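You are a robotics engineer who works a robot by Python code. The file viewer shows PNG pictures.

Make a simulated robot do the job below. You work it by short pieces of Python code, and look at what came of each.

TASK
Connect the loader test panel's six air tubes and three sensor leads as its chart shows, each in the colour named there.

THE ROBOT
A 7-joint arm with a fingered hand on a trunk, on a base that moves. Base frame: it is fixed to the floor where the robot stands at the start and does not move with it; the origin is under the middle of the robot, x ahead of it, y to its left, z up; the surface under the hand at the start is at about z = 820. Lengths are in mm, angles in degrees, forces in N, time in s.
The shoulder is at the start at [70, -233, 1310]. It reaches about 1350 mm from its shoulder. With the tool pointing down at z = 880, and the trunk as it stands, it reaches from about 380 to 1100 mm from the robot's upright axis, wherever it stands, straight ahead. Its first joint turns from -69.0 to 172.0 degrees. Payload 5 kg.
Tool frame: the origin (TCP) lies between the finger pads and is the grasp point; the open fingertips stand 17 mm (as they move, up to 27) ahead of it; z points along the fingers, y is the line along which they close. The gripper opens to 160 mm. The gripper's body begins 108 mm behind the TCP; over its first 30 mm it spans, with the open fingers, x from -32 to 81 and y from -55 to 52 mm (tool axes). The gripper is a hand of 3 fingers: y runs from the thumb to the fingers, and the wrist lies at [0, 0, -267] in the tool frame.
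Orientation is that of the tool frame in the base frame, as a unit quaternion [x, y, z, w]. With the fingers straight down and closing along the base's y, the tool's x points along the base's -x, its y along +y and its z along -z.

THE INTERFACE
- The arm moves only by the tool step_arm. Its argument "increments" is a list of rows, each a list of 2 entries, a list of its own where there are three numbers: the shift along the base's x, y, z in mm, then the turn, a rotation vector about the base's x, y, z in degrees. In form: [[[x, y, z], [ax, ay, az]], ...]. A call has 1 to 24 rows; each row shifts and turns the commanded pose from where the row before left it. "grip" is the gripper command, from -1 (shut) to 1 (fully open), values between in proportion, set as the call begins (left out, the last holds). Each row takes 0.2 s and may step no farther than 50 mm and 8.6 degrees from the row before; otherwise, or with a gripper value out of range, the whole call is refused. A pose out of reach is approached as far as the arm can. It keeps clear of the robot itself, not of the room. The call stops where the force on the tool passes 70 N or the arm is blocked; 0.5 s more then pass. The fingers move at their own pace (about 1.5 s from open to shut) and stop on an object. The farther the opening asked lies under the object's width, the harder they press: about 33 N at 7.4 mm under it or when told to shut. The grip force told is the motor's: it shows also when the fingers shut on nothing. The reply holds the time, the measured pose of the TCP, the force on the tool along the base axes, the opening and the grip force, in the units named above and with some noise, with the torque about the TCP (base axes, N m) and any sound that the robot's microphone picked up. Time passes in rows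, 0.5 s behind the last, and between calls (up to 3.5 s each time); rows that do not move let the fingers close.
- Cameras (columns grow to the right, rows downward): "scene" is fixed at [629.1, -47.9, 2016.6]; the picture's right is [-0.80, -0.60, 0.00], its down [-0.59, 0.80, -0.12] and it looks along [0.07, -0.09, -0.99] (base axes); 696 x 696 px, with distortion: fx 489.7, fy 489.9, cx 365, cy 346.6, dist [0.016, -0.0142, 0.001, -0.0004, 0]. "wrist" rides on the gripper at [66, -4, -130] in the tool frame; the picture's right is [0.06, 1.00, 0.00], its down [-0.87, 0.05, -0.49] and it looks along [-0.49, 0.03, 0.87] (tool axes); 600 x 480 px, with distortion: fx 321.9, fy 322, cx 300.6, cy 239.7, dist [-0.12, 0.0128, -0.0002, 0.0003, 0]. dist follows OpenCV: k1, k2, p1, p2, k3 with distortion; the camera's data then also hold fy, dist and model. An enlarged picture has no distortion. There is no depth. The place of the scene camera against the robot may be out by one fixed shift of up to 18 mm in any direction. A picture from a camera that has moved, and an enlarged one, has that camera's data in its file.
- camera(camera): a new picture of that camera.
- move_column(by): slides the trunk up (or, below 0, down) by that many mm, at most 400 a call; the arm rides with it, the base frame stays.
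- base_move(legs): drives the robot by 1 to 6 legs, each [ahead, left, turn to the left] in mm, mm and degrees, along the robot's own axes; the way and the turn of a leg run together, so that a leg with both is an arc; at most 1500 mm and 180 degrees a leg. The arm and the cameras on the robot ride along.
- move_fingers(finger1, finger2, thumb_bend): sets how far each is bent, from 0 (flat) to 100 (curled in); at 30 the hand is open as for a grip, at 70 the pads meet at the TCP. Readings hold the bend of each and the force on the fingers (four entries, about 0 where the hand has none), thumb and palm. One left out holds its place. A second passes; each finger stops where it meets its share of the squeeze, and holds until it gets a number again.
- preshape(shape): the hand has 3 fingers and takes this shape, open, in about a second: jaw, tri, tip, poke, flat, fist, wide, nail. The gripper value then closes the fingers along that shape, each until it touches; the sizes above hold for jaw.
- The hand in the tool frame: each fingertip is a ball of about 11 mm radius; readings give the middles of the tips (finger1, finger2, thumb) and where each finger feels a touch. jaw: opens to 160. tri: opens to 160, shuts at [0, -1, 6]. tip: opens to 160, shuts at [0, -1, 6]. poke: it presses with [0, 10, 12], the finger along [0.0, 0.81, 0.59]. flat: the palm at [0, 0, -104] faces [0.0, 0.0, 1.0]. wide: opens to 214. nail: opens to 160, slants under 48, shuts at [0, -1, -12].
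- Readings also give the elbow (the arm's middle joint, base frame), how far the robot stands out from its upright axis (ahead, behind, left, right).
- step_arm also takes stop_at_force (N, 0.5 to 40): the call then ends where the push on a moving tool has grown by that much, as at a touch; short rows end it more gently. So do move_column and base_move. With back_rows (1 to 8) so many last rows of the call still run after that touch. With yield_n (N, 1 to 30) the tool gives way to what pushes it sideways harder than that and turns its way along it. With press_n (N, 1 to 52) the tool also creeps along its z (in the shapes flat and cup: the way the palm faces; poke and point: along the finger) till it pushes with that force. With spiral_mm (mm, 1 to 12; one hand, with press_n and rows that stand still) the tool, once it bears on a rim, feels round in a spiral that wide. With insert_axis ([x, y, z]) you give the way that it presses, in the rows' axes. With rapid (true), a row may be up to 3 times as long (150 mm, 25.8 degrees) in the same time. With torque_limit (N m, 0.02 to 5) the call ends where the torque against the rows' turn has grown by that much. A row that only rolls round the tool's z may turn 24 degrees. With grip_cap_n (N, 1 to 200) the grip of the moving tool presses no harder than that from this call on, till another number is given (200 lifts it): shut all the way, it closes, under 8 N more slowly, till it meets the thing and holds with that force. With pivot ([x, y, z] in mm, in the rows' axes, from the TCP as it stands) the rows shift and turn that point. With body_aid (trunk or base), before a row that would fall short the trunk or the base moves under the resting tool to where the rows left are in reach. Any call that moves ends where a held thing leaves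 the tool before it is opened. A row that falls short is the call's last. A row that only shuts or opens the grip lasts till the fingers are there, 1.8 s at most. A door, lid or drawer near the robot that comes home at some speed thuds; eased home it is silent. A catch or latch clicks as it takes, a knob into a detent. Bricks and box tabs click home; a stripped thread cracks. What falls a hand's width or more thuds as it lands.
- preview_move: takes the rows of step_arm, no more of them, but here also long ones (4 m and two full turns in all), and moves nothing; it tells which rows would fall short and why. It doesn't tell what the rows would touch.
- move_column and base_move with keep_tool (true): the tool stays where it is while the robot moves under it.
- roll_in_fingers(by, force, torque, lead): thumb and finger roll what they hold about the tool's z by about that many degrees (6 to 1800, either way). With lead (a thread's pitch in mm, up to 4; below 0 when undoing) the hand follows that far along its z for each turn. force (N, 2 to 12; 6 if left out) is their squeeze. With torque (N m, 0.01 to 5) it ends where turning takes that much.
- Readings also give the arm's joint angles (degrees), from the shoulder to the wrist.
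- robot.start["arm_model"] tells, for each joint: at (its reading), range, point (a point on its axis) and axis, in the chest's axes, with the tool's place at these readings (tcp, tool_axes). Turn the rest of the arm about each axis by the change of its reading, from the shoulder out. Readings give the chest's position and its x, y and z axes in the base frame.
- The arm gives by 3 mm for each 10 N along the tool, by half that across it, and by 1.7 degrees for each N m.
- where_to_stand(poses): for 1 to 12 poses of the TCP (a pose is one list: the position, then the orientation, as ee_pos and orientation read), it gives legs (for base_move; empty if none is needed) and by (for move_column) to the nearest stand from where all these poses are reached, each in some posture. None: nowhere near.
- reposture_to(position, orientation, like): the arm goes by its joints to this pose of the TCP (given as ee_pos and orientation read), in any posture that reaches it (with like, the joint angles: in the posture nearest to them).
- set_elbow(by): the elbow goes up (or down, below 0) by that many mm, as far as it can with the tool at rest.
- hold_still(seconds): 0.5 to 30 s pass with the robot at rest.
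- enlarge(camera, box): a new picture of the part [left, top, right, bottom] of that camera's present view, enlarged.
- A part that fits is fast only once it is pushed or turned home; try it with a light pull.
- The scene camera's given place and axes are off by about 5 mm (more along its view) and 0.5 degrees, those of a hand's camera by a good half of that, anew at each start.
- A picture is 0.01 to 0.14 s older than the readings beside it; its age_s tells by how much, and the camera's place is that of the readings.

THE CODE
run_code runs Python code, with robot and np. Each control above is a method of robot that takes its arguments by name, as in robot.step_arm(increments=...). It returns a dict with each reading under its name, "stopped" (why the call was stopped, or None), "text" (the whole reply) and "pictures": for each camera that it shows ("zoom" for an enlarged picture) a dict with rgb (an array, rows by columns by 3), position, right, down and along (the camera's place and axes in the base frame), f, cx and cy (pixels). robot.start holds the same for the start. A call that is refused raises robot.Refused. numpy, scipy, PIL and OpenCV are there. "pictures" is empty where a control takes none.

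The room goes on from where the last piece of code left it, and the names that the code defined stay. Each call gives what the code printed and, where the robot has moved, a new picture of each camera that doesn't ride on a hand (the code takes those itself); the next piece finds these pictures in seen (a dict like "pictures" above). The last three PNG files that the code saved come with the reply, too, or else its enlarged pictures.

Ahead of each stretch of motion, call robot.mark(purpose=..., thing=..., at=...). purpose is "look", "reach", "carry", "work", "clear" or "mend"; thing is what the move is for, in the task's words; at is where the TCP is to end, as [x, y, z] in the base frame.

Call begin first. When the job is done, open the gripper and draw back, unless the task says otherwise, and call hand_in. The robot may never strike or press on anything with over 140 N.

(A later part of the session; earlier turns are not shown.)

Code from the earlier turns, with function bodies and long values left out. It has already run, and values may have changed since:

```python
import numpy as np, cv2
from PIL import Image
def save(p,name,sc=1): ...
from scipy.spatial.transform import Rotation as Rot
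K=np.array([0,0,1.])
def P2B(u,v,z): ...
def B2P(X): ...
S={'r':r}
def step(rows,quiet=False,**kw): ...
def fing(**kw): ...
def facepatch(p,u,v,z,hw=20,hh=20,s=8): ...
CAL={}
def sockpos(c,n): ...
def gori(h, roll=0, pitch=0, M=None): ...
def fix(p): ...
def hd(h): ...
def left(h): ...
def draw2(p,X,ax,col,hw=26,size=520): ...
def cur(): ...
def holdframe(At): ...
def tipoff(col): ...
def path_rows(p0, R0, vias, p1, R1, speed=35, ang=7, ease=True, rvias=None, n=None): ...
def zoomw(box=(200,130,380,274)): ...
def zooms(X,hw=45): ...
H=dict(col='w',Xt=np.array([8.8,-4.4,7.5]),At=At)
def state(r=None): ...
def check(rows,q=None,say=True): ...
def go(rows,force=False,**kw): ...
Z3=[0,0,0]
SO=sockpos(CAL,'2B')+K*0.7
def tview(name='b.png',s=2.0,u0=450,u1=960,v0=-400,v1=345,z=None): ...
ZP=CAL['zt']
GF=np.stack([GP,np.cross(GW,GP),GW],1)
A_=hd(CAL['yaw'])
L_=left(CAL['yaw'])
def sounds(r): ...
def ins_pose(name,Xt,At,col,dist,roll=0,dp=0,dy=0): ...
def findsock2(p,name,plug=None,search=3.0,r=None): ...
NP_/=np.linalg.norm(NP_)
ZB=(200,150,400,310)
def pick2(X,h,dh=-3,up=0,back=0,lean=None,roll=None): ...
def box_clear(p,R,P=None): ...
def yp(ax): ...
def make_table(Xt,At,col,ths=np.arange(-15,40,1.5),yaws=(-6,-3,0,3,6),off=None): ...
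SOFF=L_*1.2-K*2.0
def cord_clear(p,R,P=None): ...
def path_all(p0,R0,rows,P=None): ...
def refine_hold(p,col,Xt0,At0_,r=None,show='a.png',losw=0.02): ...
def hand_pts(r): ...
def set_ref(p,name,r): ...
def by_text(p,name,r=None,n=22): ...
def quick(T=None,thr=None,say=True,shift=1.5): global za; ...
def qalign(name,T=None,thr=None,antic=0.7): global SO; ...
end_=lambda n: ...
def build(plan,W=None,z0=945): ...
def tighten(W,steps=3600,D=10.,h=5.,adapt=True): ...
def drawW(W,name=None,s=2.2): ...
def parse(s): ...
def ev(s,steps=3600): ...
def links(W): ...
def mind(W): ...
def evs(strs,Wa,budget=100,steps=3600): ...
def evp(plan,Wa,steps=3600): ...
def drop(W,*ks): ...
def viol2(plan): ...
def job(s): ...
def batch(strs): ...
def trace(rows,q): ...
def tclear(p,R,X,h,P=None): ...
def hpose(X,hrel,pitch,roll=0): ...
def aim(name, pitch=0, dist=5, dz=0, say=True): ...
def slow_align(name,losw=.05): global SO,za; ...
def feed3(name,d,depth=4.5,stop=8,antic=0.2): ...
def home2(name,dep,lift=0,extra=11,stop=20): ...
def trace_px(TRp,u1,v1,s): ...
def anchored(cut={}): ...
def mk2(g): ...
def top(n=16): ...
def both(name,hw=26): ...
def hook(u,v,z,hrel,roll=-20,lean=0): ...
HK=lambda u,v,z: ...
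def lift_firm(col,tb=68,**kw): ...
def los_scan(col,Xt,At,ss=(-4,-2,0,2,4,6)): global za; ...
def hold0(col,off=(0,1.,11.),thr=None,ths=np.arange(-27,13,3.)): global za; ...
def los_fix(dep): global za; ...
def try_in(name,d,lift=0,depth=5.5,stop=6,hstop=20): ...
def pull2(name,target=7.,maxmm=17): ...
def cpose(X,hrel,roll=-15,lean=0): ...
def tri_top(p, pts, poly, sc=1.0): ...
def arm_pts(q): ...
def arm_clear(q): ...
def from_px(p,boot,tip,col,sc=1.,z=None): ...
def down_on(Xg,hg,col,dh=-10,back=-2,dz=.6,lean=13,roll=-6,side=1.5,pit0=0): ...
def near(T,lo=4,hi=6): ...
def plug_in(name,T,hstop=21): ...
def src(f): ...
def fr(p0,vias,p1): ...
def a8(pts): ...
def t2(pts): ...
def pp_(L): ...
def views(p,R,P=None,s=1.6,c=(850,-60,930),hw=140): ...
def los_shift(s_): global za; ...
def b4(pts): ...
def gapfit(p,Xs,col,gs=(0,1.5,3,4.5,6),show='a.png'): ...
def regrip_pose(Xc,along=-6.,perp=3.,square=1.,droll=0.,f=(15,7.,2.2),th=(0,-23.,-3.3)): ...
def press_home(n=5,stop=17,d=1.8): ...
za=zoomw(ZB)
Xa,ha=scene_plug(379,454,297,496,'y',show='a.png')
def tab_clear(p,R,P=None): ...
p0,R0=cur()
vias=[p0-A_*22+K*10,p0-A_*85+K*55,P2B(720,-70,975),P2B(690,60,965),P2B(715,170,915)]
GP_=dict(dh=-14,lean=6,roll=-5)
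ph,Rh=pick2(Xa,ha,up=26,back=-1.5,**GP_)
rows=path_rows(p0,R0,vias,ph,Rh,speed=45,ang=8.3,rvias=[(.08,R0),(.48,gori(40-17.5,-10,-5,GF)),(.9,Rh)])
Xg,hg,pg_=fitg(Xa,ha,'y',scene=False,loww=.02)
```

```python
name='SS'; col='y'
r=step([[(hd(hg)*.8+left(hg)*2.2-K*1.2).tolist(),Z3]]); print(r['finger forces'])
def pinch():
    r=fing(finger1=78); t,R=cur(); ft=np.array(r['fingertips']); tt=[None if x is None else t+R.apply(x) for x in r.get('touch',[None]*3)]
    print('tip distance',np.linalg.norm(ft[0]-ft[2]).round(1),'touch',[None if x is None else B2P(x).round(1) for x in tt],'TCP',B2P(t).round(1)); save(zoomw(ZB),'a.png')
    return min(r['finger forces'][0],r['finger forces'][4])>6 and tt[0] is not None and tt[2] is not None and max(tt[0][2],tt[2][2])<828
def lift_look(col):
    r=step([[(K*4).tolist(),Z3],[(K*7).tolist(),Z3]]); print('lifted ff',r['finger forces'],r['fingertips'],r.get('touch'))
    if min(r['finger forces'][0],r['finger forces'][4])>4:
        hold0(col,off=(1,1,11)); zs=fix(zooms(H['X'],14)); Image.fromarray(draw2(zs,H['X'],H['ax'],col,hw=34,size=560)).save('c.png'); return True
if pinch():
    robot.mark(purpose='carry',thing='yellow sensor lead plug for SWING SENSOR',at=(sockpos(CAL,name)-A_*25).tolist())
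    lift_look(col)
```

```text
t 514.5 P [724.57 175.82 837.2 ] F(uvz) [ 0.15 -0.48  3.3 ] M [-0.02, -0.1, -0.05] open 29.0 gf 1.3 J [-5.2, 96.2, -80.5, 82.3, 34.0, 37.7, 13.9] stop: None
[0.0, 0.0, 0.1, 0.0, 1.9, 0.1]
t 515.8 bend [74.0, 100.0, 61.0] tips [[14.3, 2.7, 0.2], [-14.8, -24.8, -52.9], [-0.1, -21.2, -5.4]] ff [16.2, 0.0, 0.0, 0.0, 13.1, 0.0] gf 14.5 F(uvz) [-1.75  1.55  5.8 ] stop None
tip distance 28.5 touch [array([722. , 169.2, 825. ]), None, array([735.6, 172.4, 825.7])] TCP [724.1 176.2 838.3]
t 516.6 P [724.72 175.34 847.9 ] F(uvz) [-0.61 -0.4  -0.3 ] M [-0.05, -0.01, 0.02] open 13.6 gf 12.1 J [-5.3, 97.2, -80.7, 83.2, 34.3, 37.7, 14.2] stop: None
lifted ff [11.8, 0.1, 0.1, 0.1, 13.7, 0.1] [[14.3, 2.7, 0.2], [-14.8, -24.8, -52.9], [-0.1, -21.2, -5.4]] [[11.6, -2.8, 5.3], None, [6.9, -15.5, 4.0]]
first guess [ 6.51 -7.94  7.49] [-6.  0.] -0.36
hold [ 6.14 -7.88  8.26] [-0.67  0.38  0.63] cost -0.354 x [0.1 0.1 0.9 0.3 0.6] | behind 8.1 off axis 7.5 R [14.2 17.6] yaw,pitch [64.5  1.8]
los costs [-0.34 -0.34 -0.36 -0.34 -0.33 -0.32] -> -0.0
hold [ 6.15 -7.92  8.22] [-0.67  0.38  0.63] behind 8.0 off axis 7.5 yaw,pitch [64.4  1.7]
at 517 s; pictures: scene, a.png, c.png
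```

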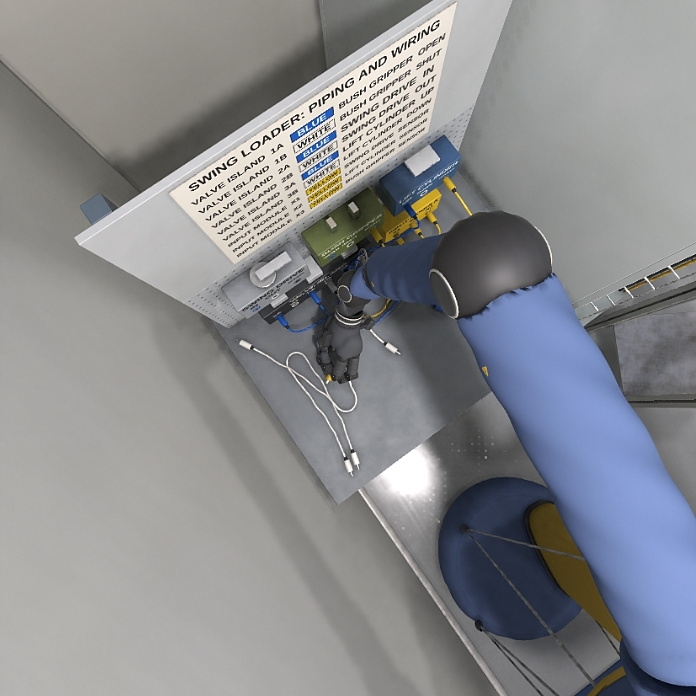

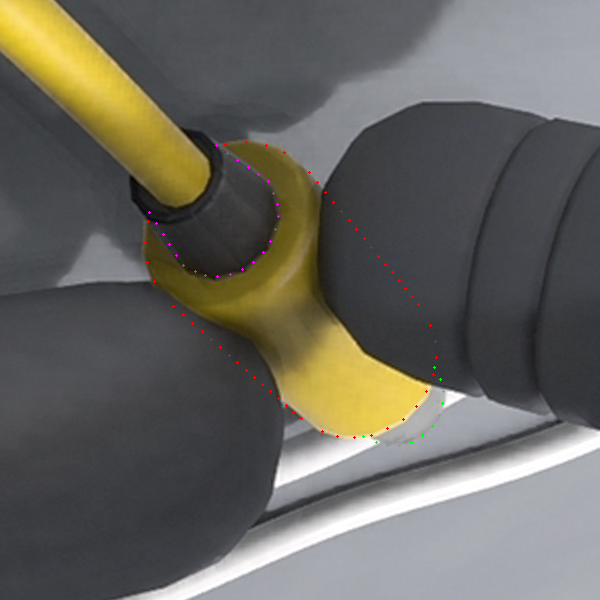

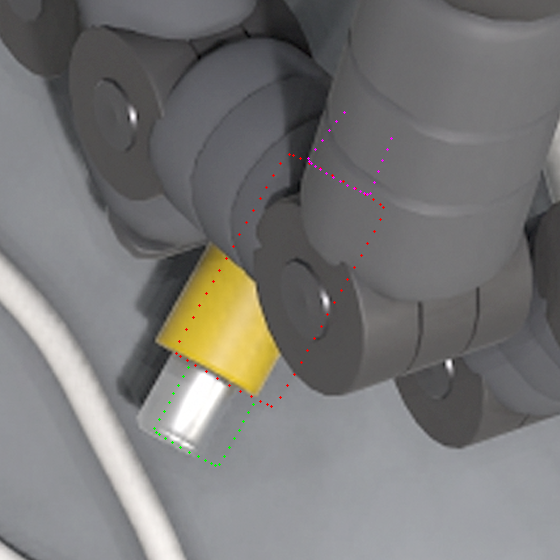

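```python
TB=make_table(H['Xt'],H['At'],col,ths=np.arange(-15,40,1.5)); P=hand_pts(S['r'])
p0,R0=cur()
p1,R1=hpose(P2B(694,232,858),118,-6,-6)
rowsA=path_rows(p0,R0,[p0*.6+p1*.4+K*6],p1,R1,speed=18,ang=6)
At=Rot.from_rotvec(-NP_*np.radians(7)).apply(H['At']); roll=-6
pb,Rb=ins_pose(name,H['Xt'],At,col,9,roll,0,0); pb+=SOFF+K*1
pe,Re=ins_pose(name,H['Xt'],At,col,-10,roll,0,0); print(box_clear(pe,Re,P))
W=[((715,222,905),92,4,-8),((760,190,965),55,12,-8),((812,140,1010),18,8,-6)]
Wp=[hpose(P2B(*x),h,p,rl) for x,h,p,rl in W]
vias=[w[0] for w in Wp]+[pb-A_*18+L_*2]; f_=fr(p1,vias,pb)
rowsB=path_rows(p1,R1,vias,pb,Rb,speed=30,ang=8,rvias=[(f_[i],Wp[i][1]) for i in range(3)]+[(f_[3],Rb)])
ok,q=check(rowsA+rowsB); trace(rowsA+rowsB,None); path_all(p0,R0,rowsA+rowsB,P)
if ok:
    r=go(rowsA); print(r['finger forces'],r['fingertips'],sounds(r)); quick(TB,(-9,20)); tview('b.png')
```

```text
(4.9, 'f1d')
sim: rows 24 margin 24 clear 43 ok True end [  9. 119. -74. 110. -15. -22. 114.] elbow [ 594.  -68. 1732.]
     [ -5.  98. -80.  85.  32.  37.  13.] 49 45 [ 652.  -40. 1535.]
     [ -6. 102. -73.  92.  20.  31.   7.] 45 73 [ 649.  -31. 1572.]
     [ -5. 103. -73.  96.  19.  26.  10.] 44 93 [ 647.  -31. 1586.]
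     [ -1. 105. -85. 101.  39.  12.  26.] 42 133 [ 642.  -45. 1603.]
     [  2. 108. -92. 109.  48.  -7.  36.] 35 182 [ 635.  -55. 1625.]
     [  5. 110. -93. 115.  47. -26.  48.] 29 208 [ 628.  -63. 1648.]
     [  7. 115. -88. 120.  27. -41.  73.] 24 213 [ 611.  -68. 1695.]
     [  9. 120. -77. 115.  -9. -30. 108.] 27 168 [ 592.  -70. 1735.]
     [  9. 119. -74. 110. -15. -22. 114.] 28 136 [ 594.  -68. 1732.]
0 [720. 180. 852.] box (80.9, 'palm') wall 171 tab 14 {} {}
1 [714. 191. 859.] box (85.7, 'palm') wall 160 tab 22 {} {}
2 [707. 203. 864.] box (93.0, 'palm') wall 148 tab 27 {} {}
3 [700. 216. 868.] box (99, None) wall 136 tab 31 {} {}
4 [693. 228. 870.] box (99, None) wall 123 tab 33 {} {}
5 [690. 234. 870.] box (99, None) wall 118 tab 34 {} {}
6 [693. 232. 878.] box (99, None) wall 120 tab 42 {} {}
7 [699. 230. 892.] box (99, None) wall 124 tab 54 {} {}
8 [705. 227. 905.] box (99, None) wall 130 tab 67 {} {}
9 [711. 223. 917.] box (99, None) wall 134 tab 78 {} {}
10 [719. 218. 930.] box (99, None) wall 137 tab 91 {} {}
11 [728. 213. 943.] box (99, None) wall 139 tab 104 {} {}
12 [737. 206. 955.] box (99, None) wall 142 tab 115 {} {}
13 [747. 199. 967.] box (99, None) wall 146 tab 126 {} {}
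14 [757. 191. 977.] box (99, None) wall 151 tab 136 {} {}
15 [767. 182. 988.] box (99, None) wall 157 tab 146 {} {}
16 [778. 172. 999.] box (99, None) wall 163 tab 157 {} {}
17 [ 789.  161. 1009.] box (99, None) wall 169 tab 167 {} {}
18 [ 801.  151. 1017.] box (99, None) wall 173 tab 176 {} {}
19 [ 813.  141. 1024.] box (89.9, 'thtip') wall 175 tab 183 {} {}
20 [ 830.  132. 1029.] box (76.0, 'thtip') wall 179 tab 191 {} {}
21 [ 848.  124. 1034.] box (54.6, 'f2m') wall 182 tab 197 {} {}
22 [ 869.  119. 1035.] box (29.9, 'f2m') wall 184 tab 199 {} {}
23 [ 881.  118. 1035.] box (20.3, 'f2m') wall 185 tab 199 {} {}
sim: rows 6 margin 44 clear 43 ok True end [ -6. 103. -70.  95.  14.  29.   6.] elbow [ 648.  -28. 1580.]
t 518.3 P [690.73 234.56 872.2 ] F(uvz) [ 0.62 -2.95  1.  ] M [-0.01, -0.05, -0.03] open 13.5 gf 13.4 J [-5.8, 103.0, -69.8, 94.7, 14.3, 28.7, 5.4] stop: None
[12.5, 0.0, 0.0, 0.1, 13.9, 0.1] [[14.7, 3.2, -2.5], [-14.8, -24.8, -52.9], [-0.1, -21.2, -5.4]] []
quick: Xt [ 6.11 -8.27  8.22] th [-0.  0.] cost -0.4 yaw,pitch [61.3 -6. ]
at 519 s; pictures: scene, b.png
```

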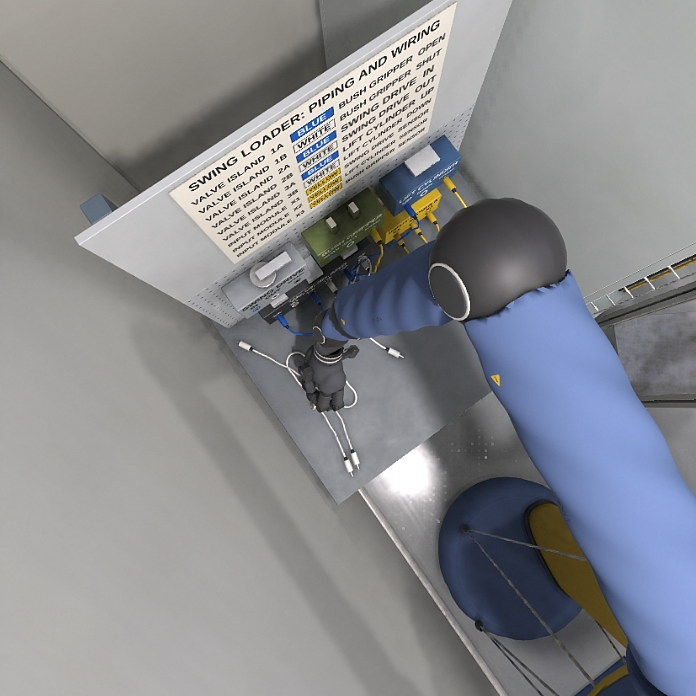

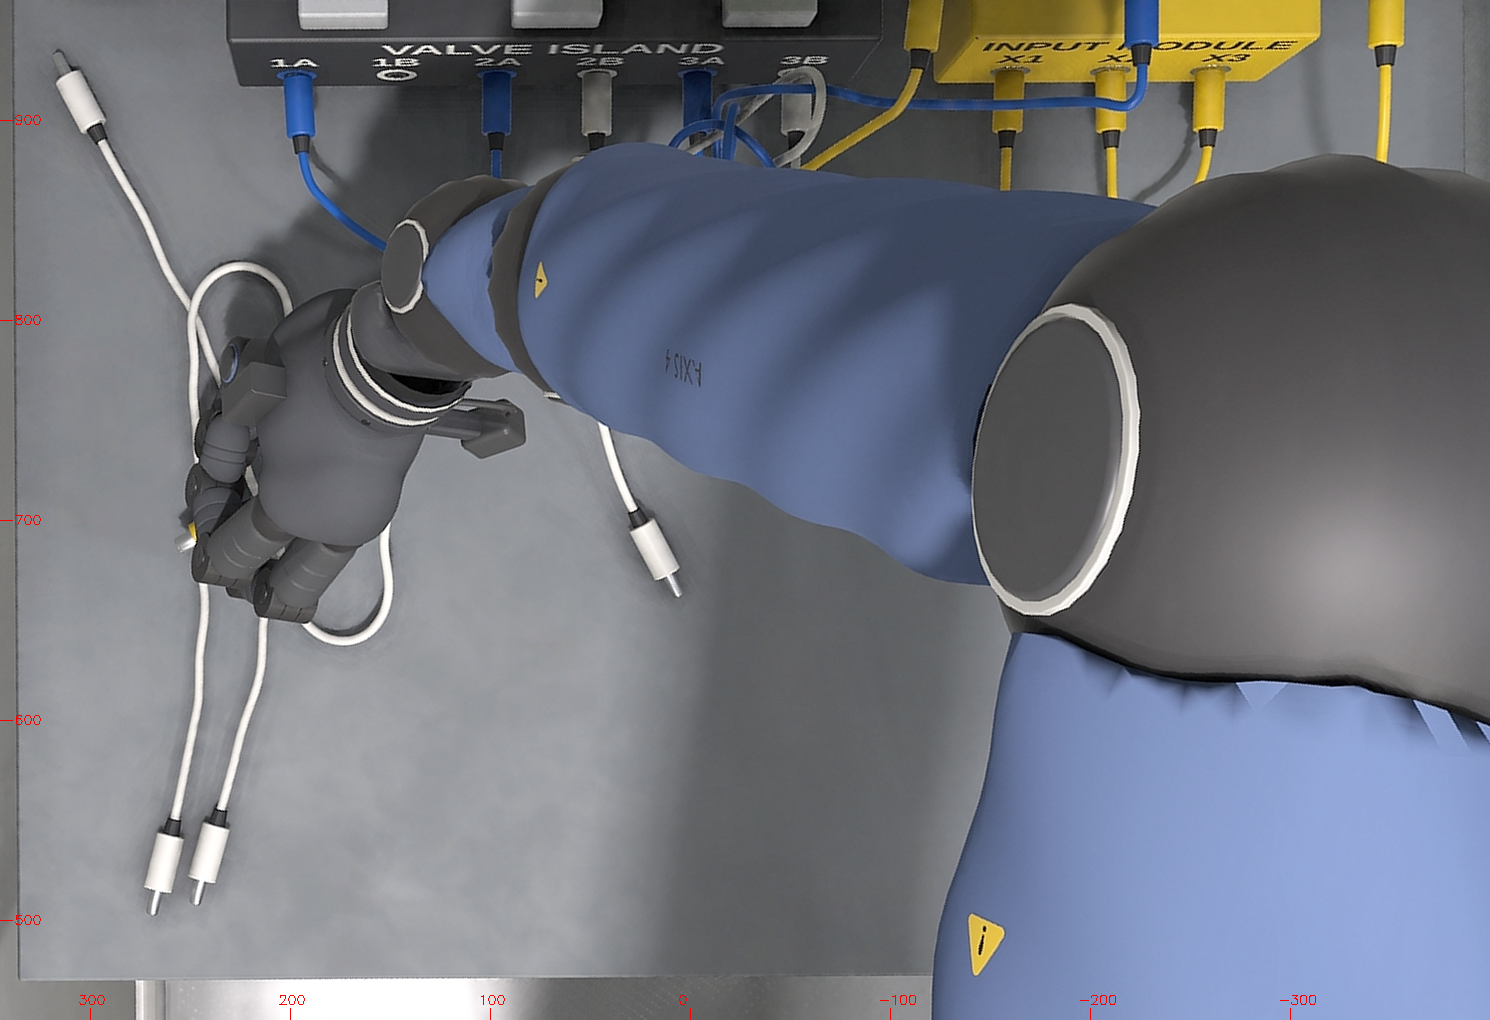

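```python
p1,R1=cur()
W=[((722,208,900),92,4,-8),((768,178,962),55,12,-8),((816,136,1008),18,8,-6)]
Wp=[hpose(P2B(*x),h,p,rl) for x,h,p,rl in W]
pb,Rb=ins_pose(name,H['Xt'],Rot.from_rotvec(-NP_*np.radians(5)).apply(H['At']),col,10,roll,0,0); pb+=SOFF+K*1
vias=[w[0] for w in Wp]+[pb-A_*18+L_*2]; f_=fr(p1,vias,pb)
rowsB=path_rows(p1,R1,vias,pb,Rb,speed=30,ang=8,rvias=[(f_[i],Wp[i][1]) for i in range(3)]+[(f_[3],Rb)])
robot.mark(purpose='carry',thing='yellow sensor lead plug to SWING SENSOR',at=pb.tolist())
r=go(rowsB); print(r['finger forces'],r['fingertips'],sounds(r))
TB.pop('last',None); d=qalign(name,TB); zs=both(name); tview('b.png'); save(robot.camera(camera='wrist')['pictures']['wrist'],'c.png')
```

```text
sim: rows 18 margin 25 clear 89 ok True end [  9. 119. -75. 111. -16. -25. 114.] elbow [ 595.  -71. 1730.]
t 522.9 P [ 881.54  116.58 1035.3 ] F(uvz) [ 0.64  0.31 -0.1 ] M [0.0, -0.02, 0.04] open 12.7 gf 13.5 J [8.8, 119.1, -74.9, 111.0, -14.4, -25.2, 113.8] stop: None
[12.4, 0.0, 0.0, 0.0, 13.7, 0.0] [[15.0, 2.6, -2.1], [-14.8, -24.8, -52.9], [-0.1, -21.2, -5.4]] []
quick: Xt [ 6.09 -8.44  6.84] th [17.12 -0.  ] cost -0.51 yaw,pitch [-1.8 12.3]
socket by ring 0.89 off [0.   1.13 0.29] socket-tip [ 8.3   1.48 -4.24]
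at 528 s; pictures: scene, a.png, b.png, c.png
```

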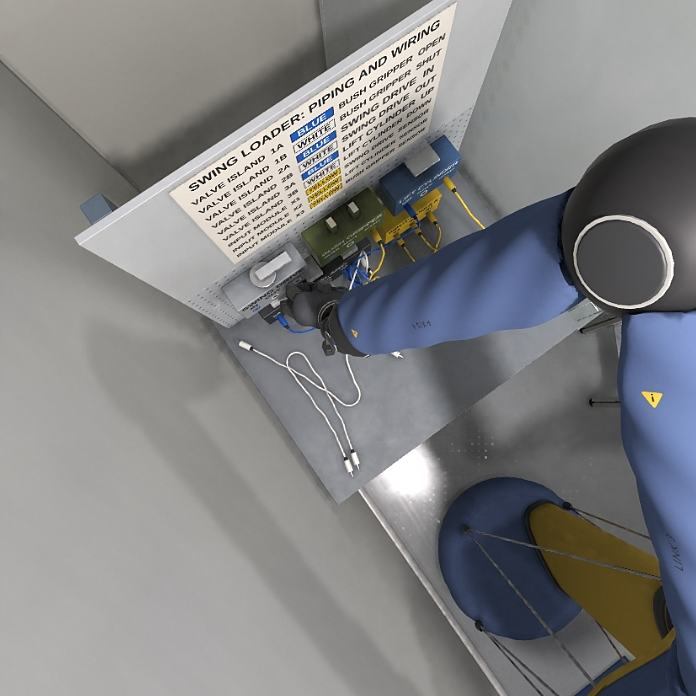

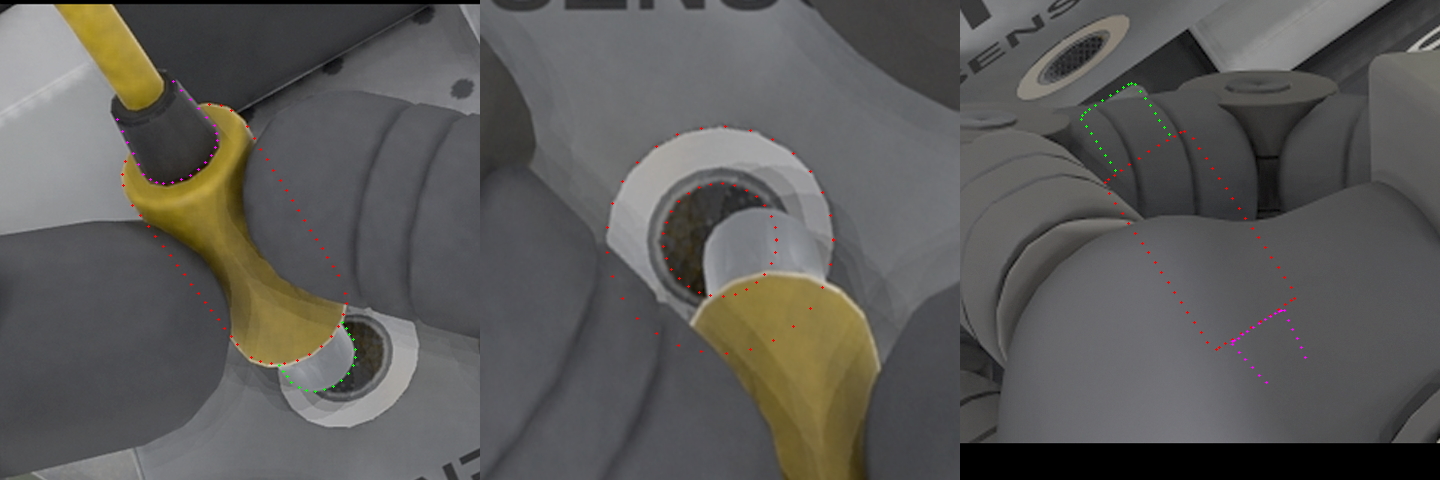

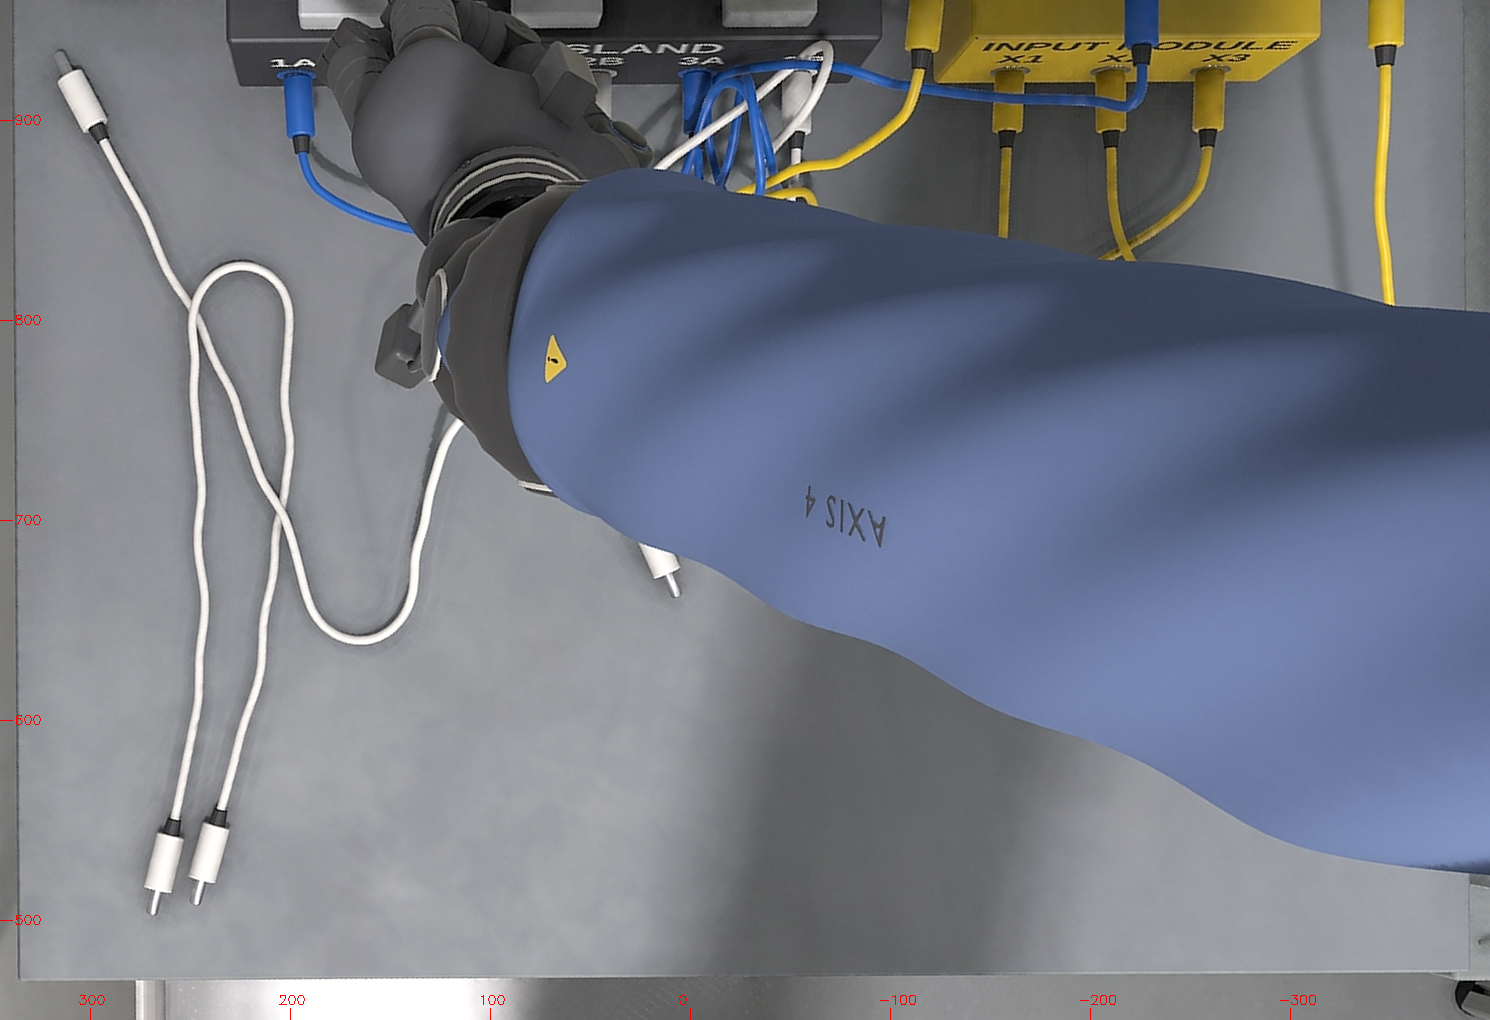

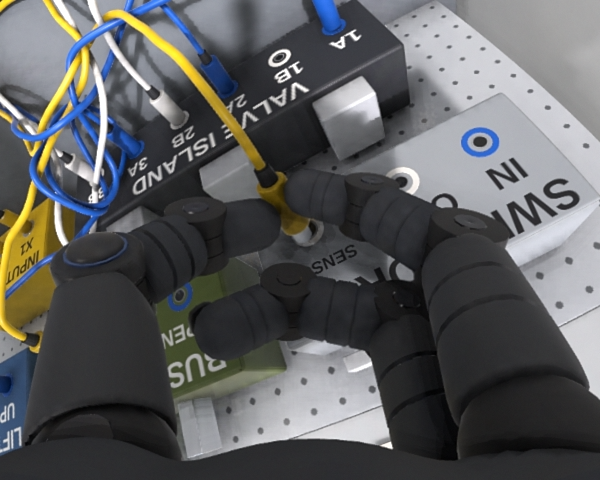

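```python
set_ref(za,name,S['r']); d=qalign(name,TB,antic=0); P=hand_pts(S['r'])
t,R=cur(); tip=H['X']+H['ax']*tipoff(col); yaw,pit=yp(H['ax'])
for want in (12,8,4,0):
    Rr=Rot.from_rotvec(np.radians(L_*(pit-want)-K*yaw)); out=[]
    for dep in (0,3,6,10): out.append(box_clear(SO+A_*dep+Rr.apply(t-tip),Rr*R,P))
    print(want,out)
save(robot.enlarge(camera='scene',box=[255,255,335,335])['pictures']['zoom'],'a.png')
```

```text
SS ref socket off [0.   1.13 0.29] q 0.95 seen 0.26
quick: Xt [ 5.78 -8.14  5.92] th [24.  0.] cost -0.51 yaw,pitch [-2.8 19.2]
socket by text 0.96 off [-0.    1.03 -0.12] socket-tip [ 8.93  1.34 -8.17]
12 [(4.2, 'f2m'), (3.4, 'f2m'), (3.4, 'f2m'), (1.0, 'f2m')]
8 [(3.4, 'f2m'), (3.4, 'f2m'), (1.3, 'f2m'), (0.0, 'f2d')]
4 [(2.8, 'f2m'), (1.0, 'f2m'), (0.0, 'f2mid'), (0.0, 'f1d')]
0 [(0.0, 'f2m'), (0.0, 'f2d'), (0.0, 'f2d'), (0.0, 'f1d')]
at 529 s; pictures: a.png
```

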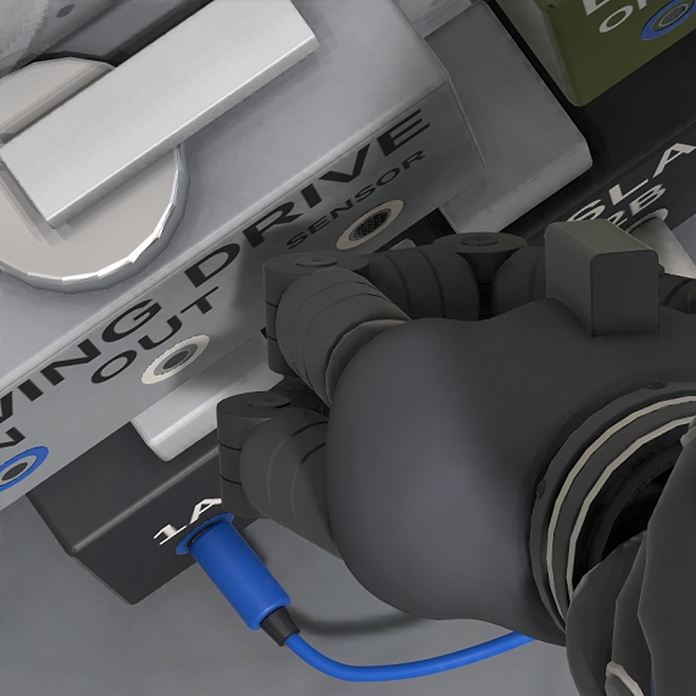

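```python
import time as _t; t_=_t.time()
quick(TB,(15,39))
pw=robot.enlarge(camera='wrist',box=[220,110,420,270])['pictures']['zoom']; s_=B2P(SO); im=facepatch(fix(pw),s_[0],s_[1]+15,s_[2]-10,hw=45,hh=30,s=10); im=np.ascontiguousarray((255*(im/255.)**.8).astype(np.uint8))
for z in range(990,1011,5):
    y=int((s_[2]-10+30-z)*10); cv2.line(im,(0,y),(25,y),(255,0,0),1); cv2.putText(im,str(z),(28,y+4),0,.45,(255,0,0),1)
Image.fromarray(im).save('a.png'); print(_t.time()-t_)
```

```text
quick: Xt [ 5.88 -8.13  5.8 ] th [25.5  0. ] cost -0.55 yaw,pitch [-3.  20.6]
2.9306702613830566
at 529 s; pictures: a.png
```

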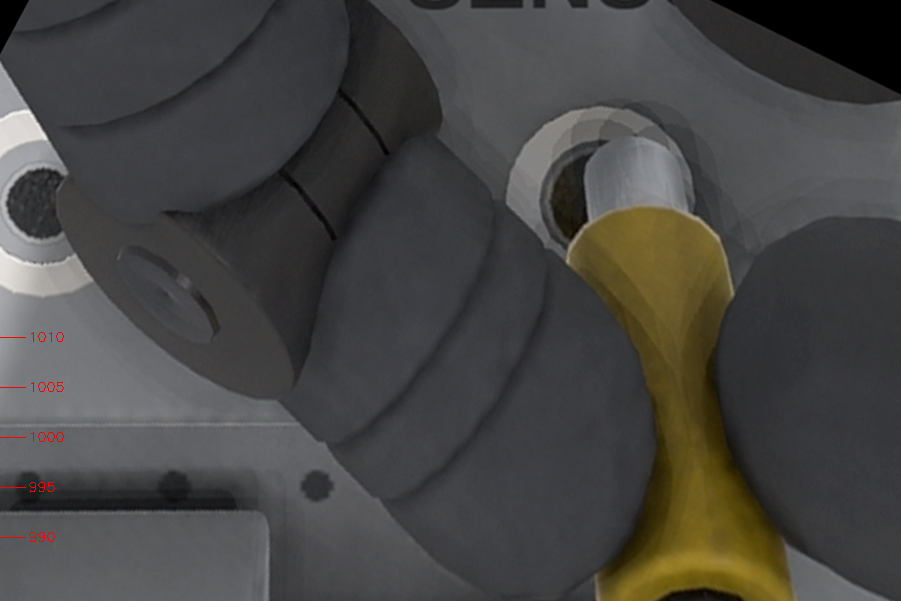

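```python
At00=np.array(TB['At'][np.argmin(np.abs(TB['th']).sum(1))],float); Pv=np.array([9.7,-9.5,4.6])
def lev_pose(u,v,z,th=-7,roll=-6):
    R=gori(CAL['yaw'],roll,0,holdframe(Rot.from_rotvec(-NP_*np.radians(th)).apply(At00))); return P2B(u,v,z)-R.apply(Pv),R
uf,vs_,zs_=B2P(SO); ze=zs_-22.4; P=hand_pts(S['r'])
p0,R0=cur(); print(B2P(p0+R0.apply(Pv)))
pa,Ra=lev_pose(uf-17.5,vs_,ze-24)
rows=path_rows(p0,R0,[lev_pose(uf-32,vs_,ze+2)[0],lev_pose(uf-30,vs_,ze-22)[0]],pa,Ra,speed=14,ang=6,rvias=[(.6,Ra)])
rise=[[(K*4.4).tolist(),Z3]]*3+[[(K*3.2).tolist(),Z3]]
ok,q=check(rows+rise); path_all(p0,R0,rows+rise,P)
robot.mark(purpose='mend',thing='yellow sensor lead plug, tipped in the pinch',at=(pa+K*16).tolist())
r=go(rows); r=step(rise,stop_at_force=4); print(r['finger forces'],r['fingertips'],B2P(cur()[0]+cur()[1].apply(Pv)))
quick(TB,(-15,30)); save(za,'a.png')
```

```text
[ 874.84  115.9  1022.81]
sim: rows 9 margin 29 clear 131 ok True end [  8. 114. -76. 111. -12. -42. 114.] elbow [ 616.  -64. 1682.]
0 [ 884.  118. 1026.] box (18.8, 'f2m') wall 185 tab 189 {} {}
1 [ 885.  118. 1012.] box (21.5, 'f2m') wall 185 tab 174 {} {}
2 [885. 118. 999.] box (22.5, 'f1d') wall 184 tab 158 {} {}
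3 [893. 118. 990.] box (14.4, 'f1d') wall 184 tab 150 {} {}
4 [899. 118. 990.] box (8.9, 'f1d') wall 184 tab 150 {} {}
5 [899. 118. 995.] box (8.9, 'f1d') wall 184 tab 154 {} {}
6 [899. 118. 999.] box (8.9, 'f1d') wall 184 tab 158 {} {}
7 [ 899.  118. 1003.] box (8.9, 'f1d') wall 184 tab 163 {} {}
8 [ 899.  118. 1007.] box (8.9, 'f1d') wall 184 tab 166 {} {}
sim: rows 5 margin 29 clear 131 ok True end [  8. 112. -76. 110. -11. -43. 113.] elbow [ 622.  -62. 1667.]
t 530.6 P [897.62 117.14 991.1 ] F(uvz) [ 1.07 -0.08  0.9 ] M [0.02, -0.01, 0.01] open 12.4 gf 13.3 J [7.9, 111.9, -76.3, 109.7, -11.4, -42.8, 113.6] stop: None
t 531.9 P [895.21 116.8  997.  ] F(uvz) [-0.13 -0.25  0.  ] M [-0.03, -0.05, -0.01] open 12.6 gf 12.8 J [8.1, 112.5, -76.2, 110.1, -11.7, -42.6, 113.7] stop: stopped in row 4: the force on the tool changed by as much as was asked; the commanded pose now lies on the row's line, as far along as the tool got
[11.9, 0.0, 0.0, 0.0, 13.4, 0.0] [[14.7, 0.7, -3.1], [-14.8, -24.8, -52.9], [0.4, -22.4, -4.1]] [890.52 113.13 983.85]
quick: Xt [ 6.51 -9.31  7.4 ] th [15.38 -3.19] cost -0.4 yaw,pitch [-7.  21.3]
at 532 s; pictures: scene, a.png
```

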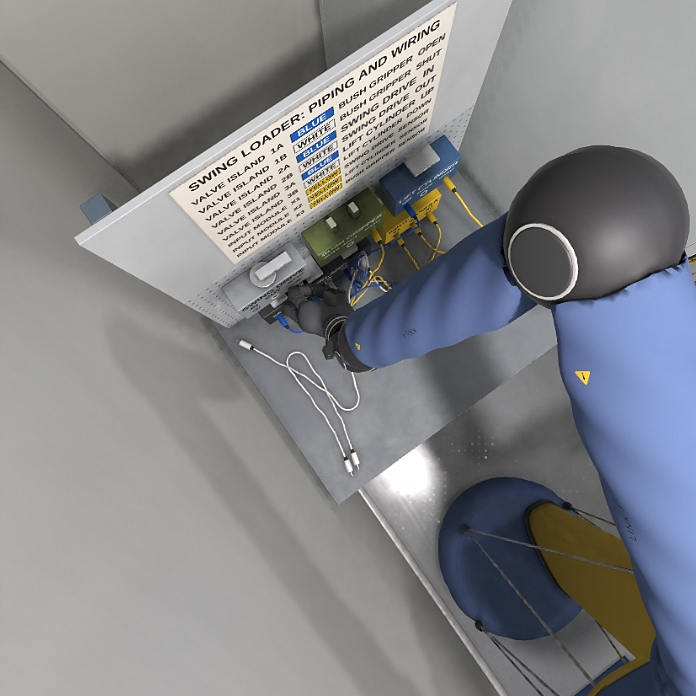

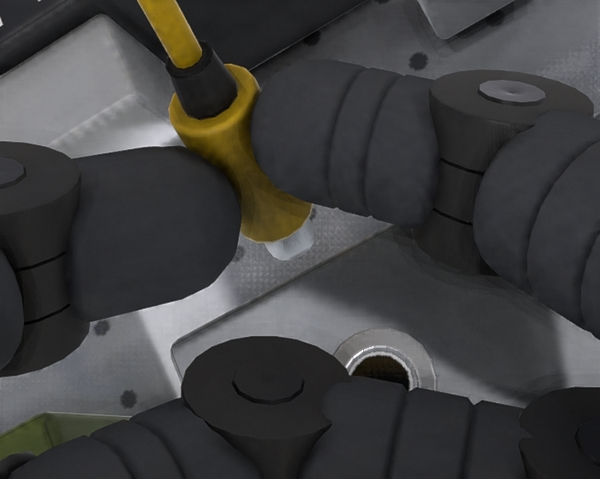

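```python
rows=[[(K*3+A_*1.5).tolist(),Z3],[(K*3-A_*.9).tolist(),Z3],[(K*3-A_*1.0).tolist(),Z3],[(K*2.6-A_*.6).tolist(),Z3],[(K*2-A_*.3).tolist(),Z3]]
r=step(rows,stop_at_force=8); print(r['finger forces'],r['fingertips'],B2P(cur()[0]+cur()[1].apply(Pv)))
quick(TB,(-15,20)); save(za,'a.png')
```

```text
t 533.4 P [ 895.55  118.38 1010.2 ] F(uvz) [-0.17 -0.79 -1.6 ] M [0.02, 0.01, 0.01] open 12.5 gf 12.0 J [8.5, 113.8, -76.0, 111.1, -12.4, -42.2, 114.1] stop: None
[11.1, 0.1, 0.1, 0.0, 12.5, 0.0] [[15.3, -0.1, -3.1], [-14.8, -24.8, -52.9], [0.3, -23.4, -3.9]] [889.94 114.43 998.04]
quick: Xt [  8.24 -10.92   9.81] th [-3. -3.] cost -0.33 yaw,pitch [-4.   3.3]
at 533 s; pictures: scene, a.png
```

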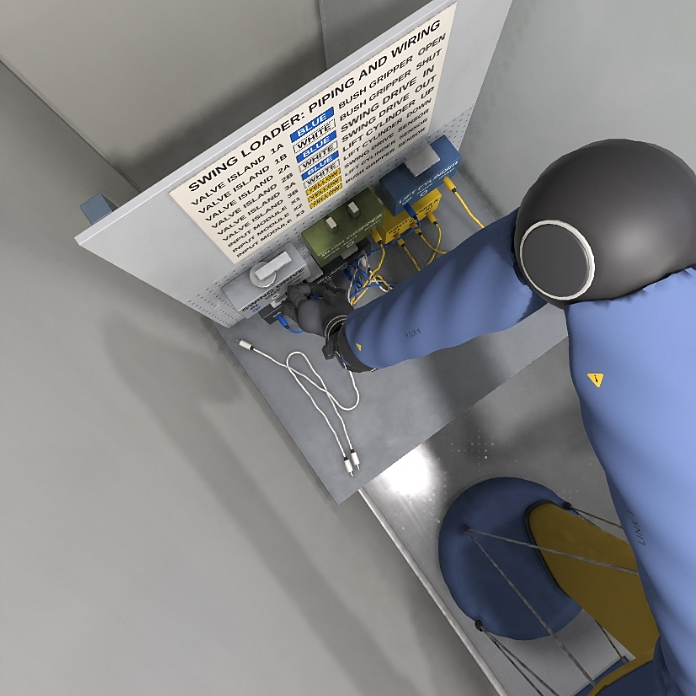

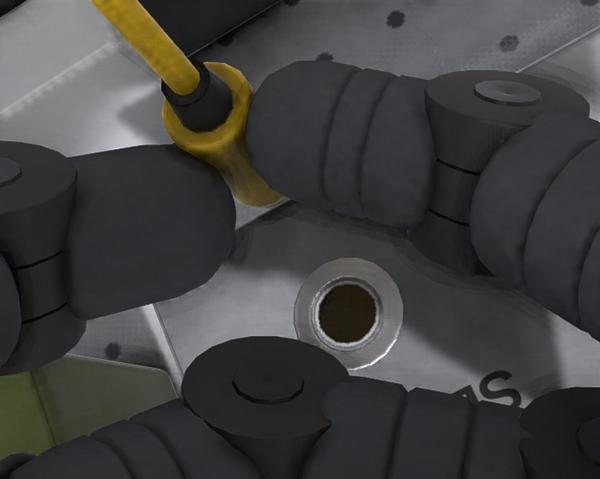

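```python
r=S['r']; print(r.get('touch'),r['bend'])
refine_hold(za,col,H['Xt'],H['At'],show=None); los_scan(col,H['Xt'],H['At'])
if r.get('touch') and r['touch'][0] and r['touch'][2]:
    a_,b_=np.array(r['touch'][0]),np.array(r['touch'][2]); m=(a_+b_)/2; dd=H['Xt']-m; al=dd@H['At']; print('contacts apart',np.linalg.norm(a_-b_).round(1),'centre ahead',al.round(1),'axis off',(dd-al*H['At']).round(1))
Xs,c=by_text(za,name); print(c); Xs2,c2,im=findsock2(za,name,None,4.0); print(B2P(Xs2-sockpos(CAL,name)),c2)
```

```text
[[9.8, -6.0, 5.5], None, [6.5, -17.5, 8.2]] [75.0, 100.0, 60.0]
hold [  9.08 -10.91   7.91] [-0.65  0.3   0.7 ] cost -0.297 x [-0.1 -0.1 -2.1 -0.6 -1.8] | behind 7.4 off axis 8.8 R [14.3 18.2] yaw,pitch [-4.6  1.5]
los costs [-0.02 -0.02 -0.01 -0.01 -0.01 -0.01] -> -2.3
hold [ 10.3  -11.07   6.02] [-0.67  0.34  0.66] behind 4.8 off axis 8.6 yaw,pitch [-3.5  5.1]
contacts apart 12.3 centre ahead -1.8 axis off [1.  1.3 0.3]
0.29873156547546387
[-0.   -0.88  0.37] 0.8363009096540059
at 537 s; pictures: a.png
```

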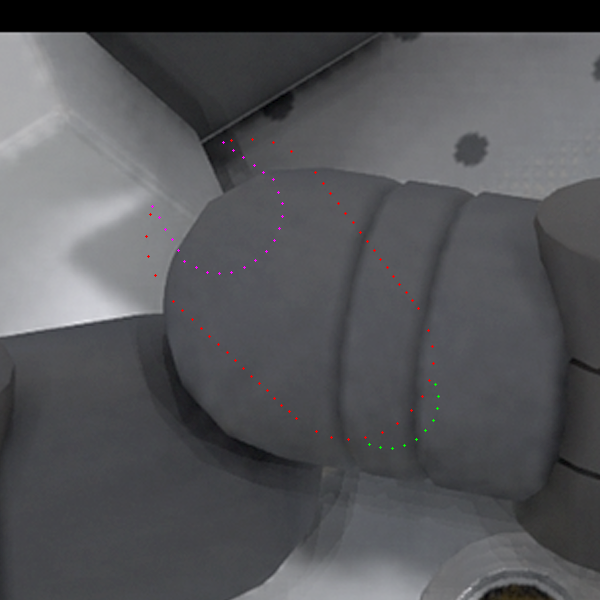

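```python
r=robot.hold_still(seconds=0.5); S['r']=r; print(sounds(r),r['finger forces'],r['fingertips'])
pw=robot.camera(camera='wrist')['pictures']['wrist']; Image.fromarray(cv2.resize(np.asarray(pw['rgb']),(1200,960))).save('a.png'); tview('b.png')
```

```text
[] [0.0, 0.0, 0.1, 0.1, 0.0, 0.1] [[15.3, -9.7, -8.4], [-14.8, -24.8, -52.9], [0.3, -20.8, -3.7]]
at 537 s; pictures: scene, a.png, b.png
```

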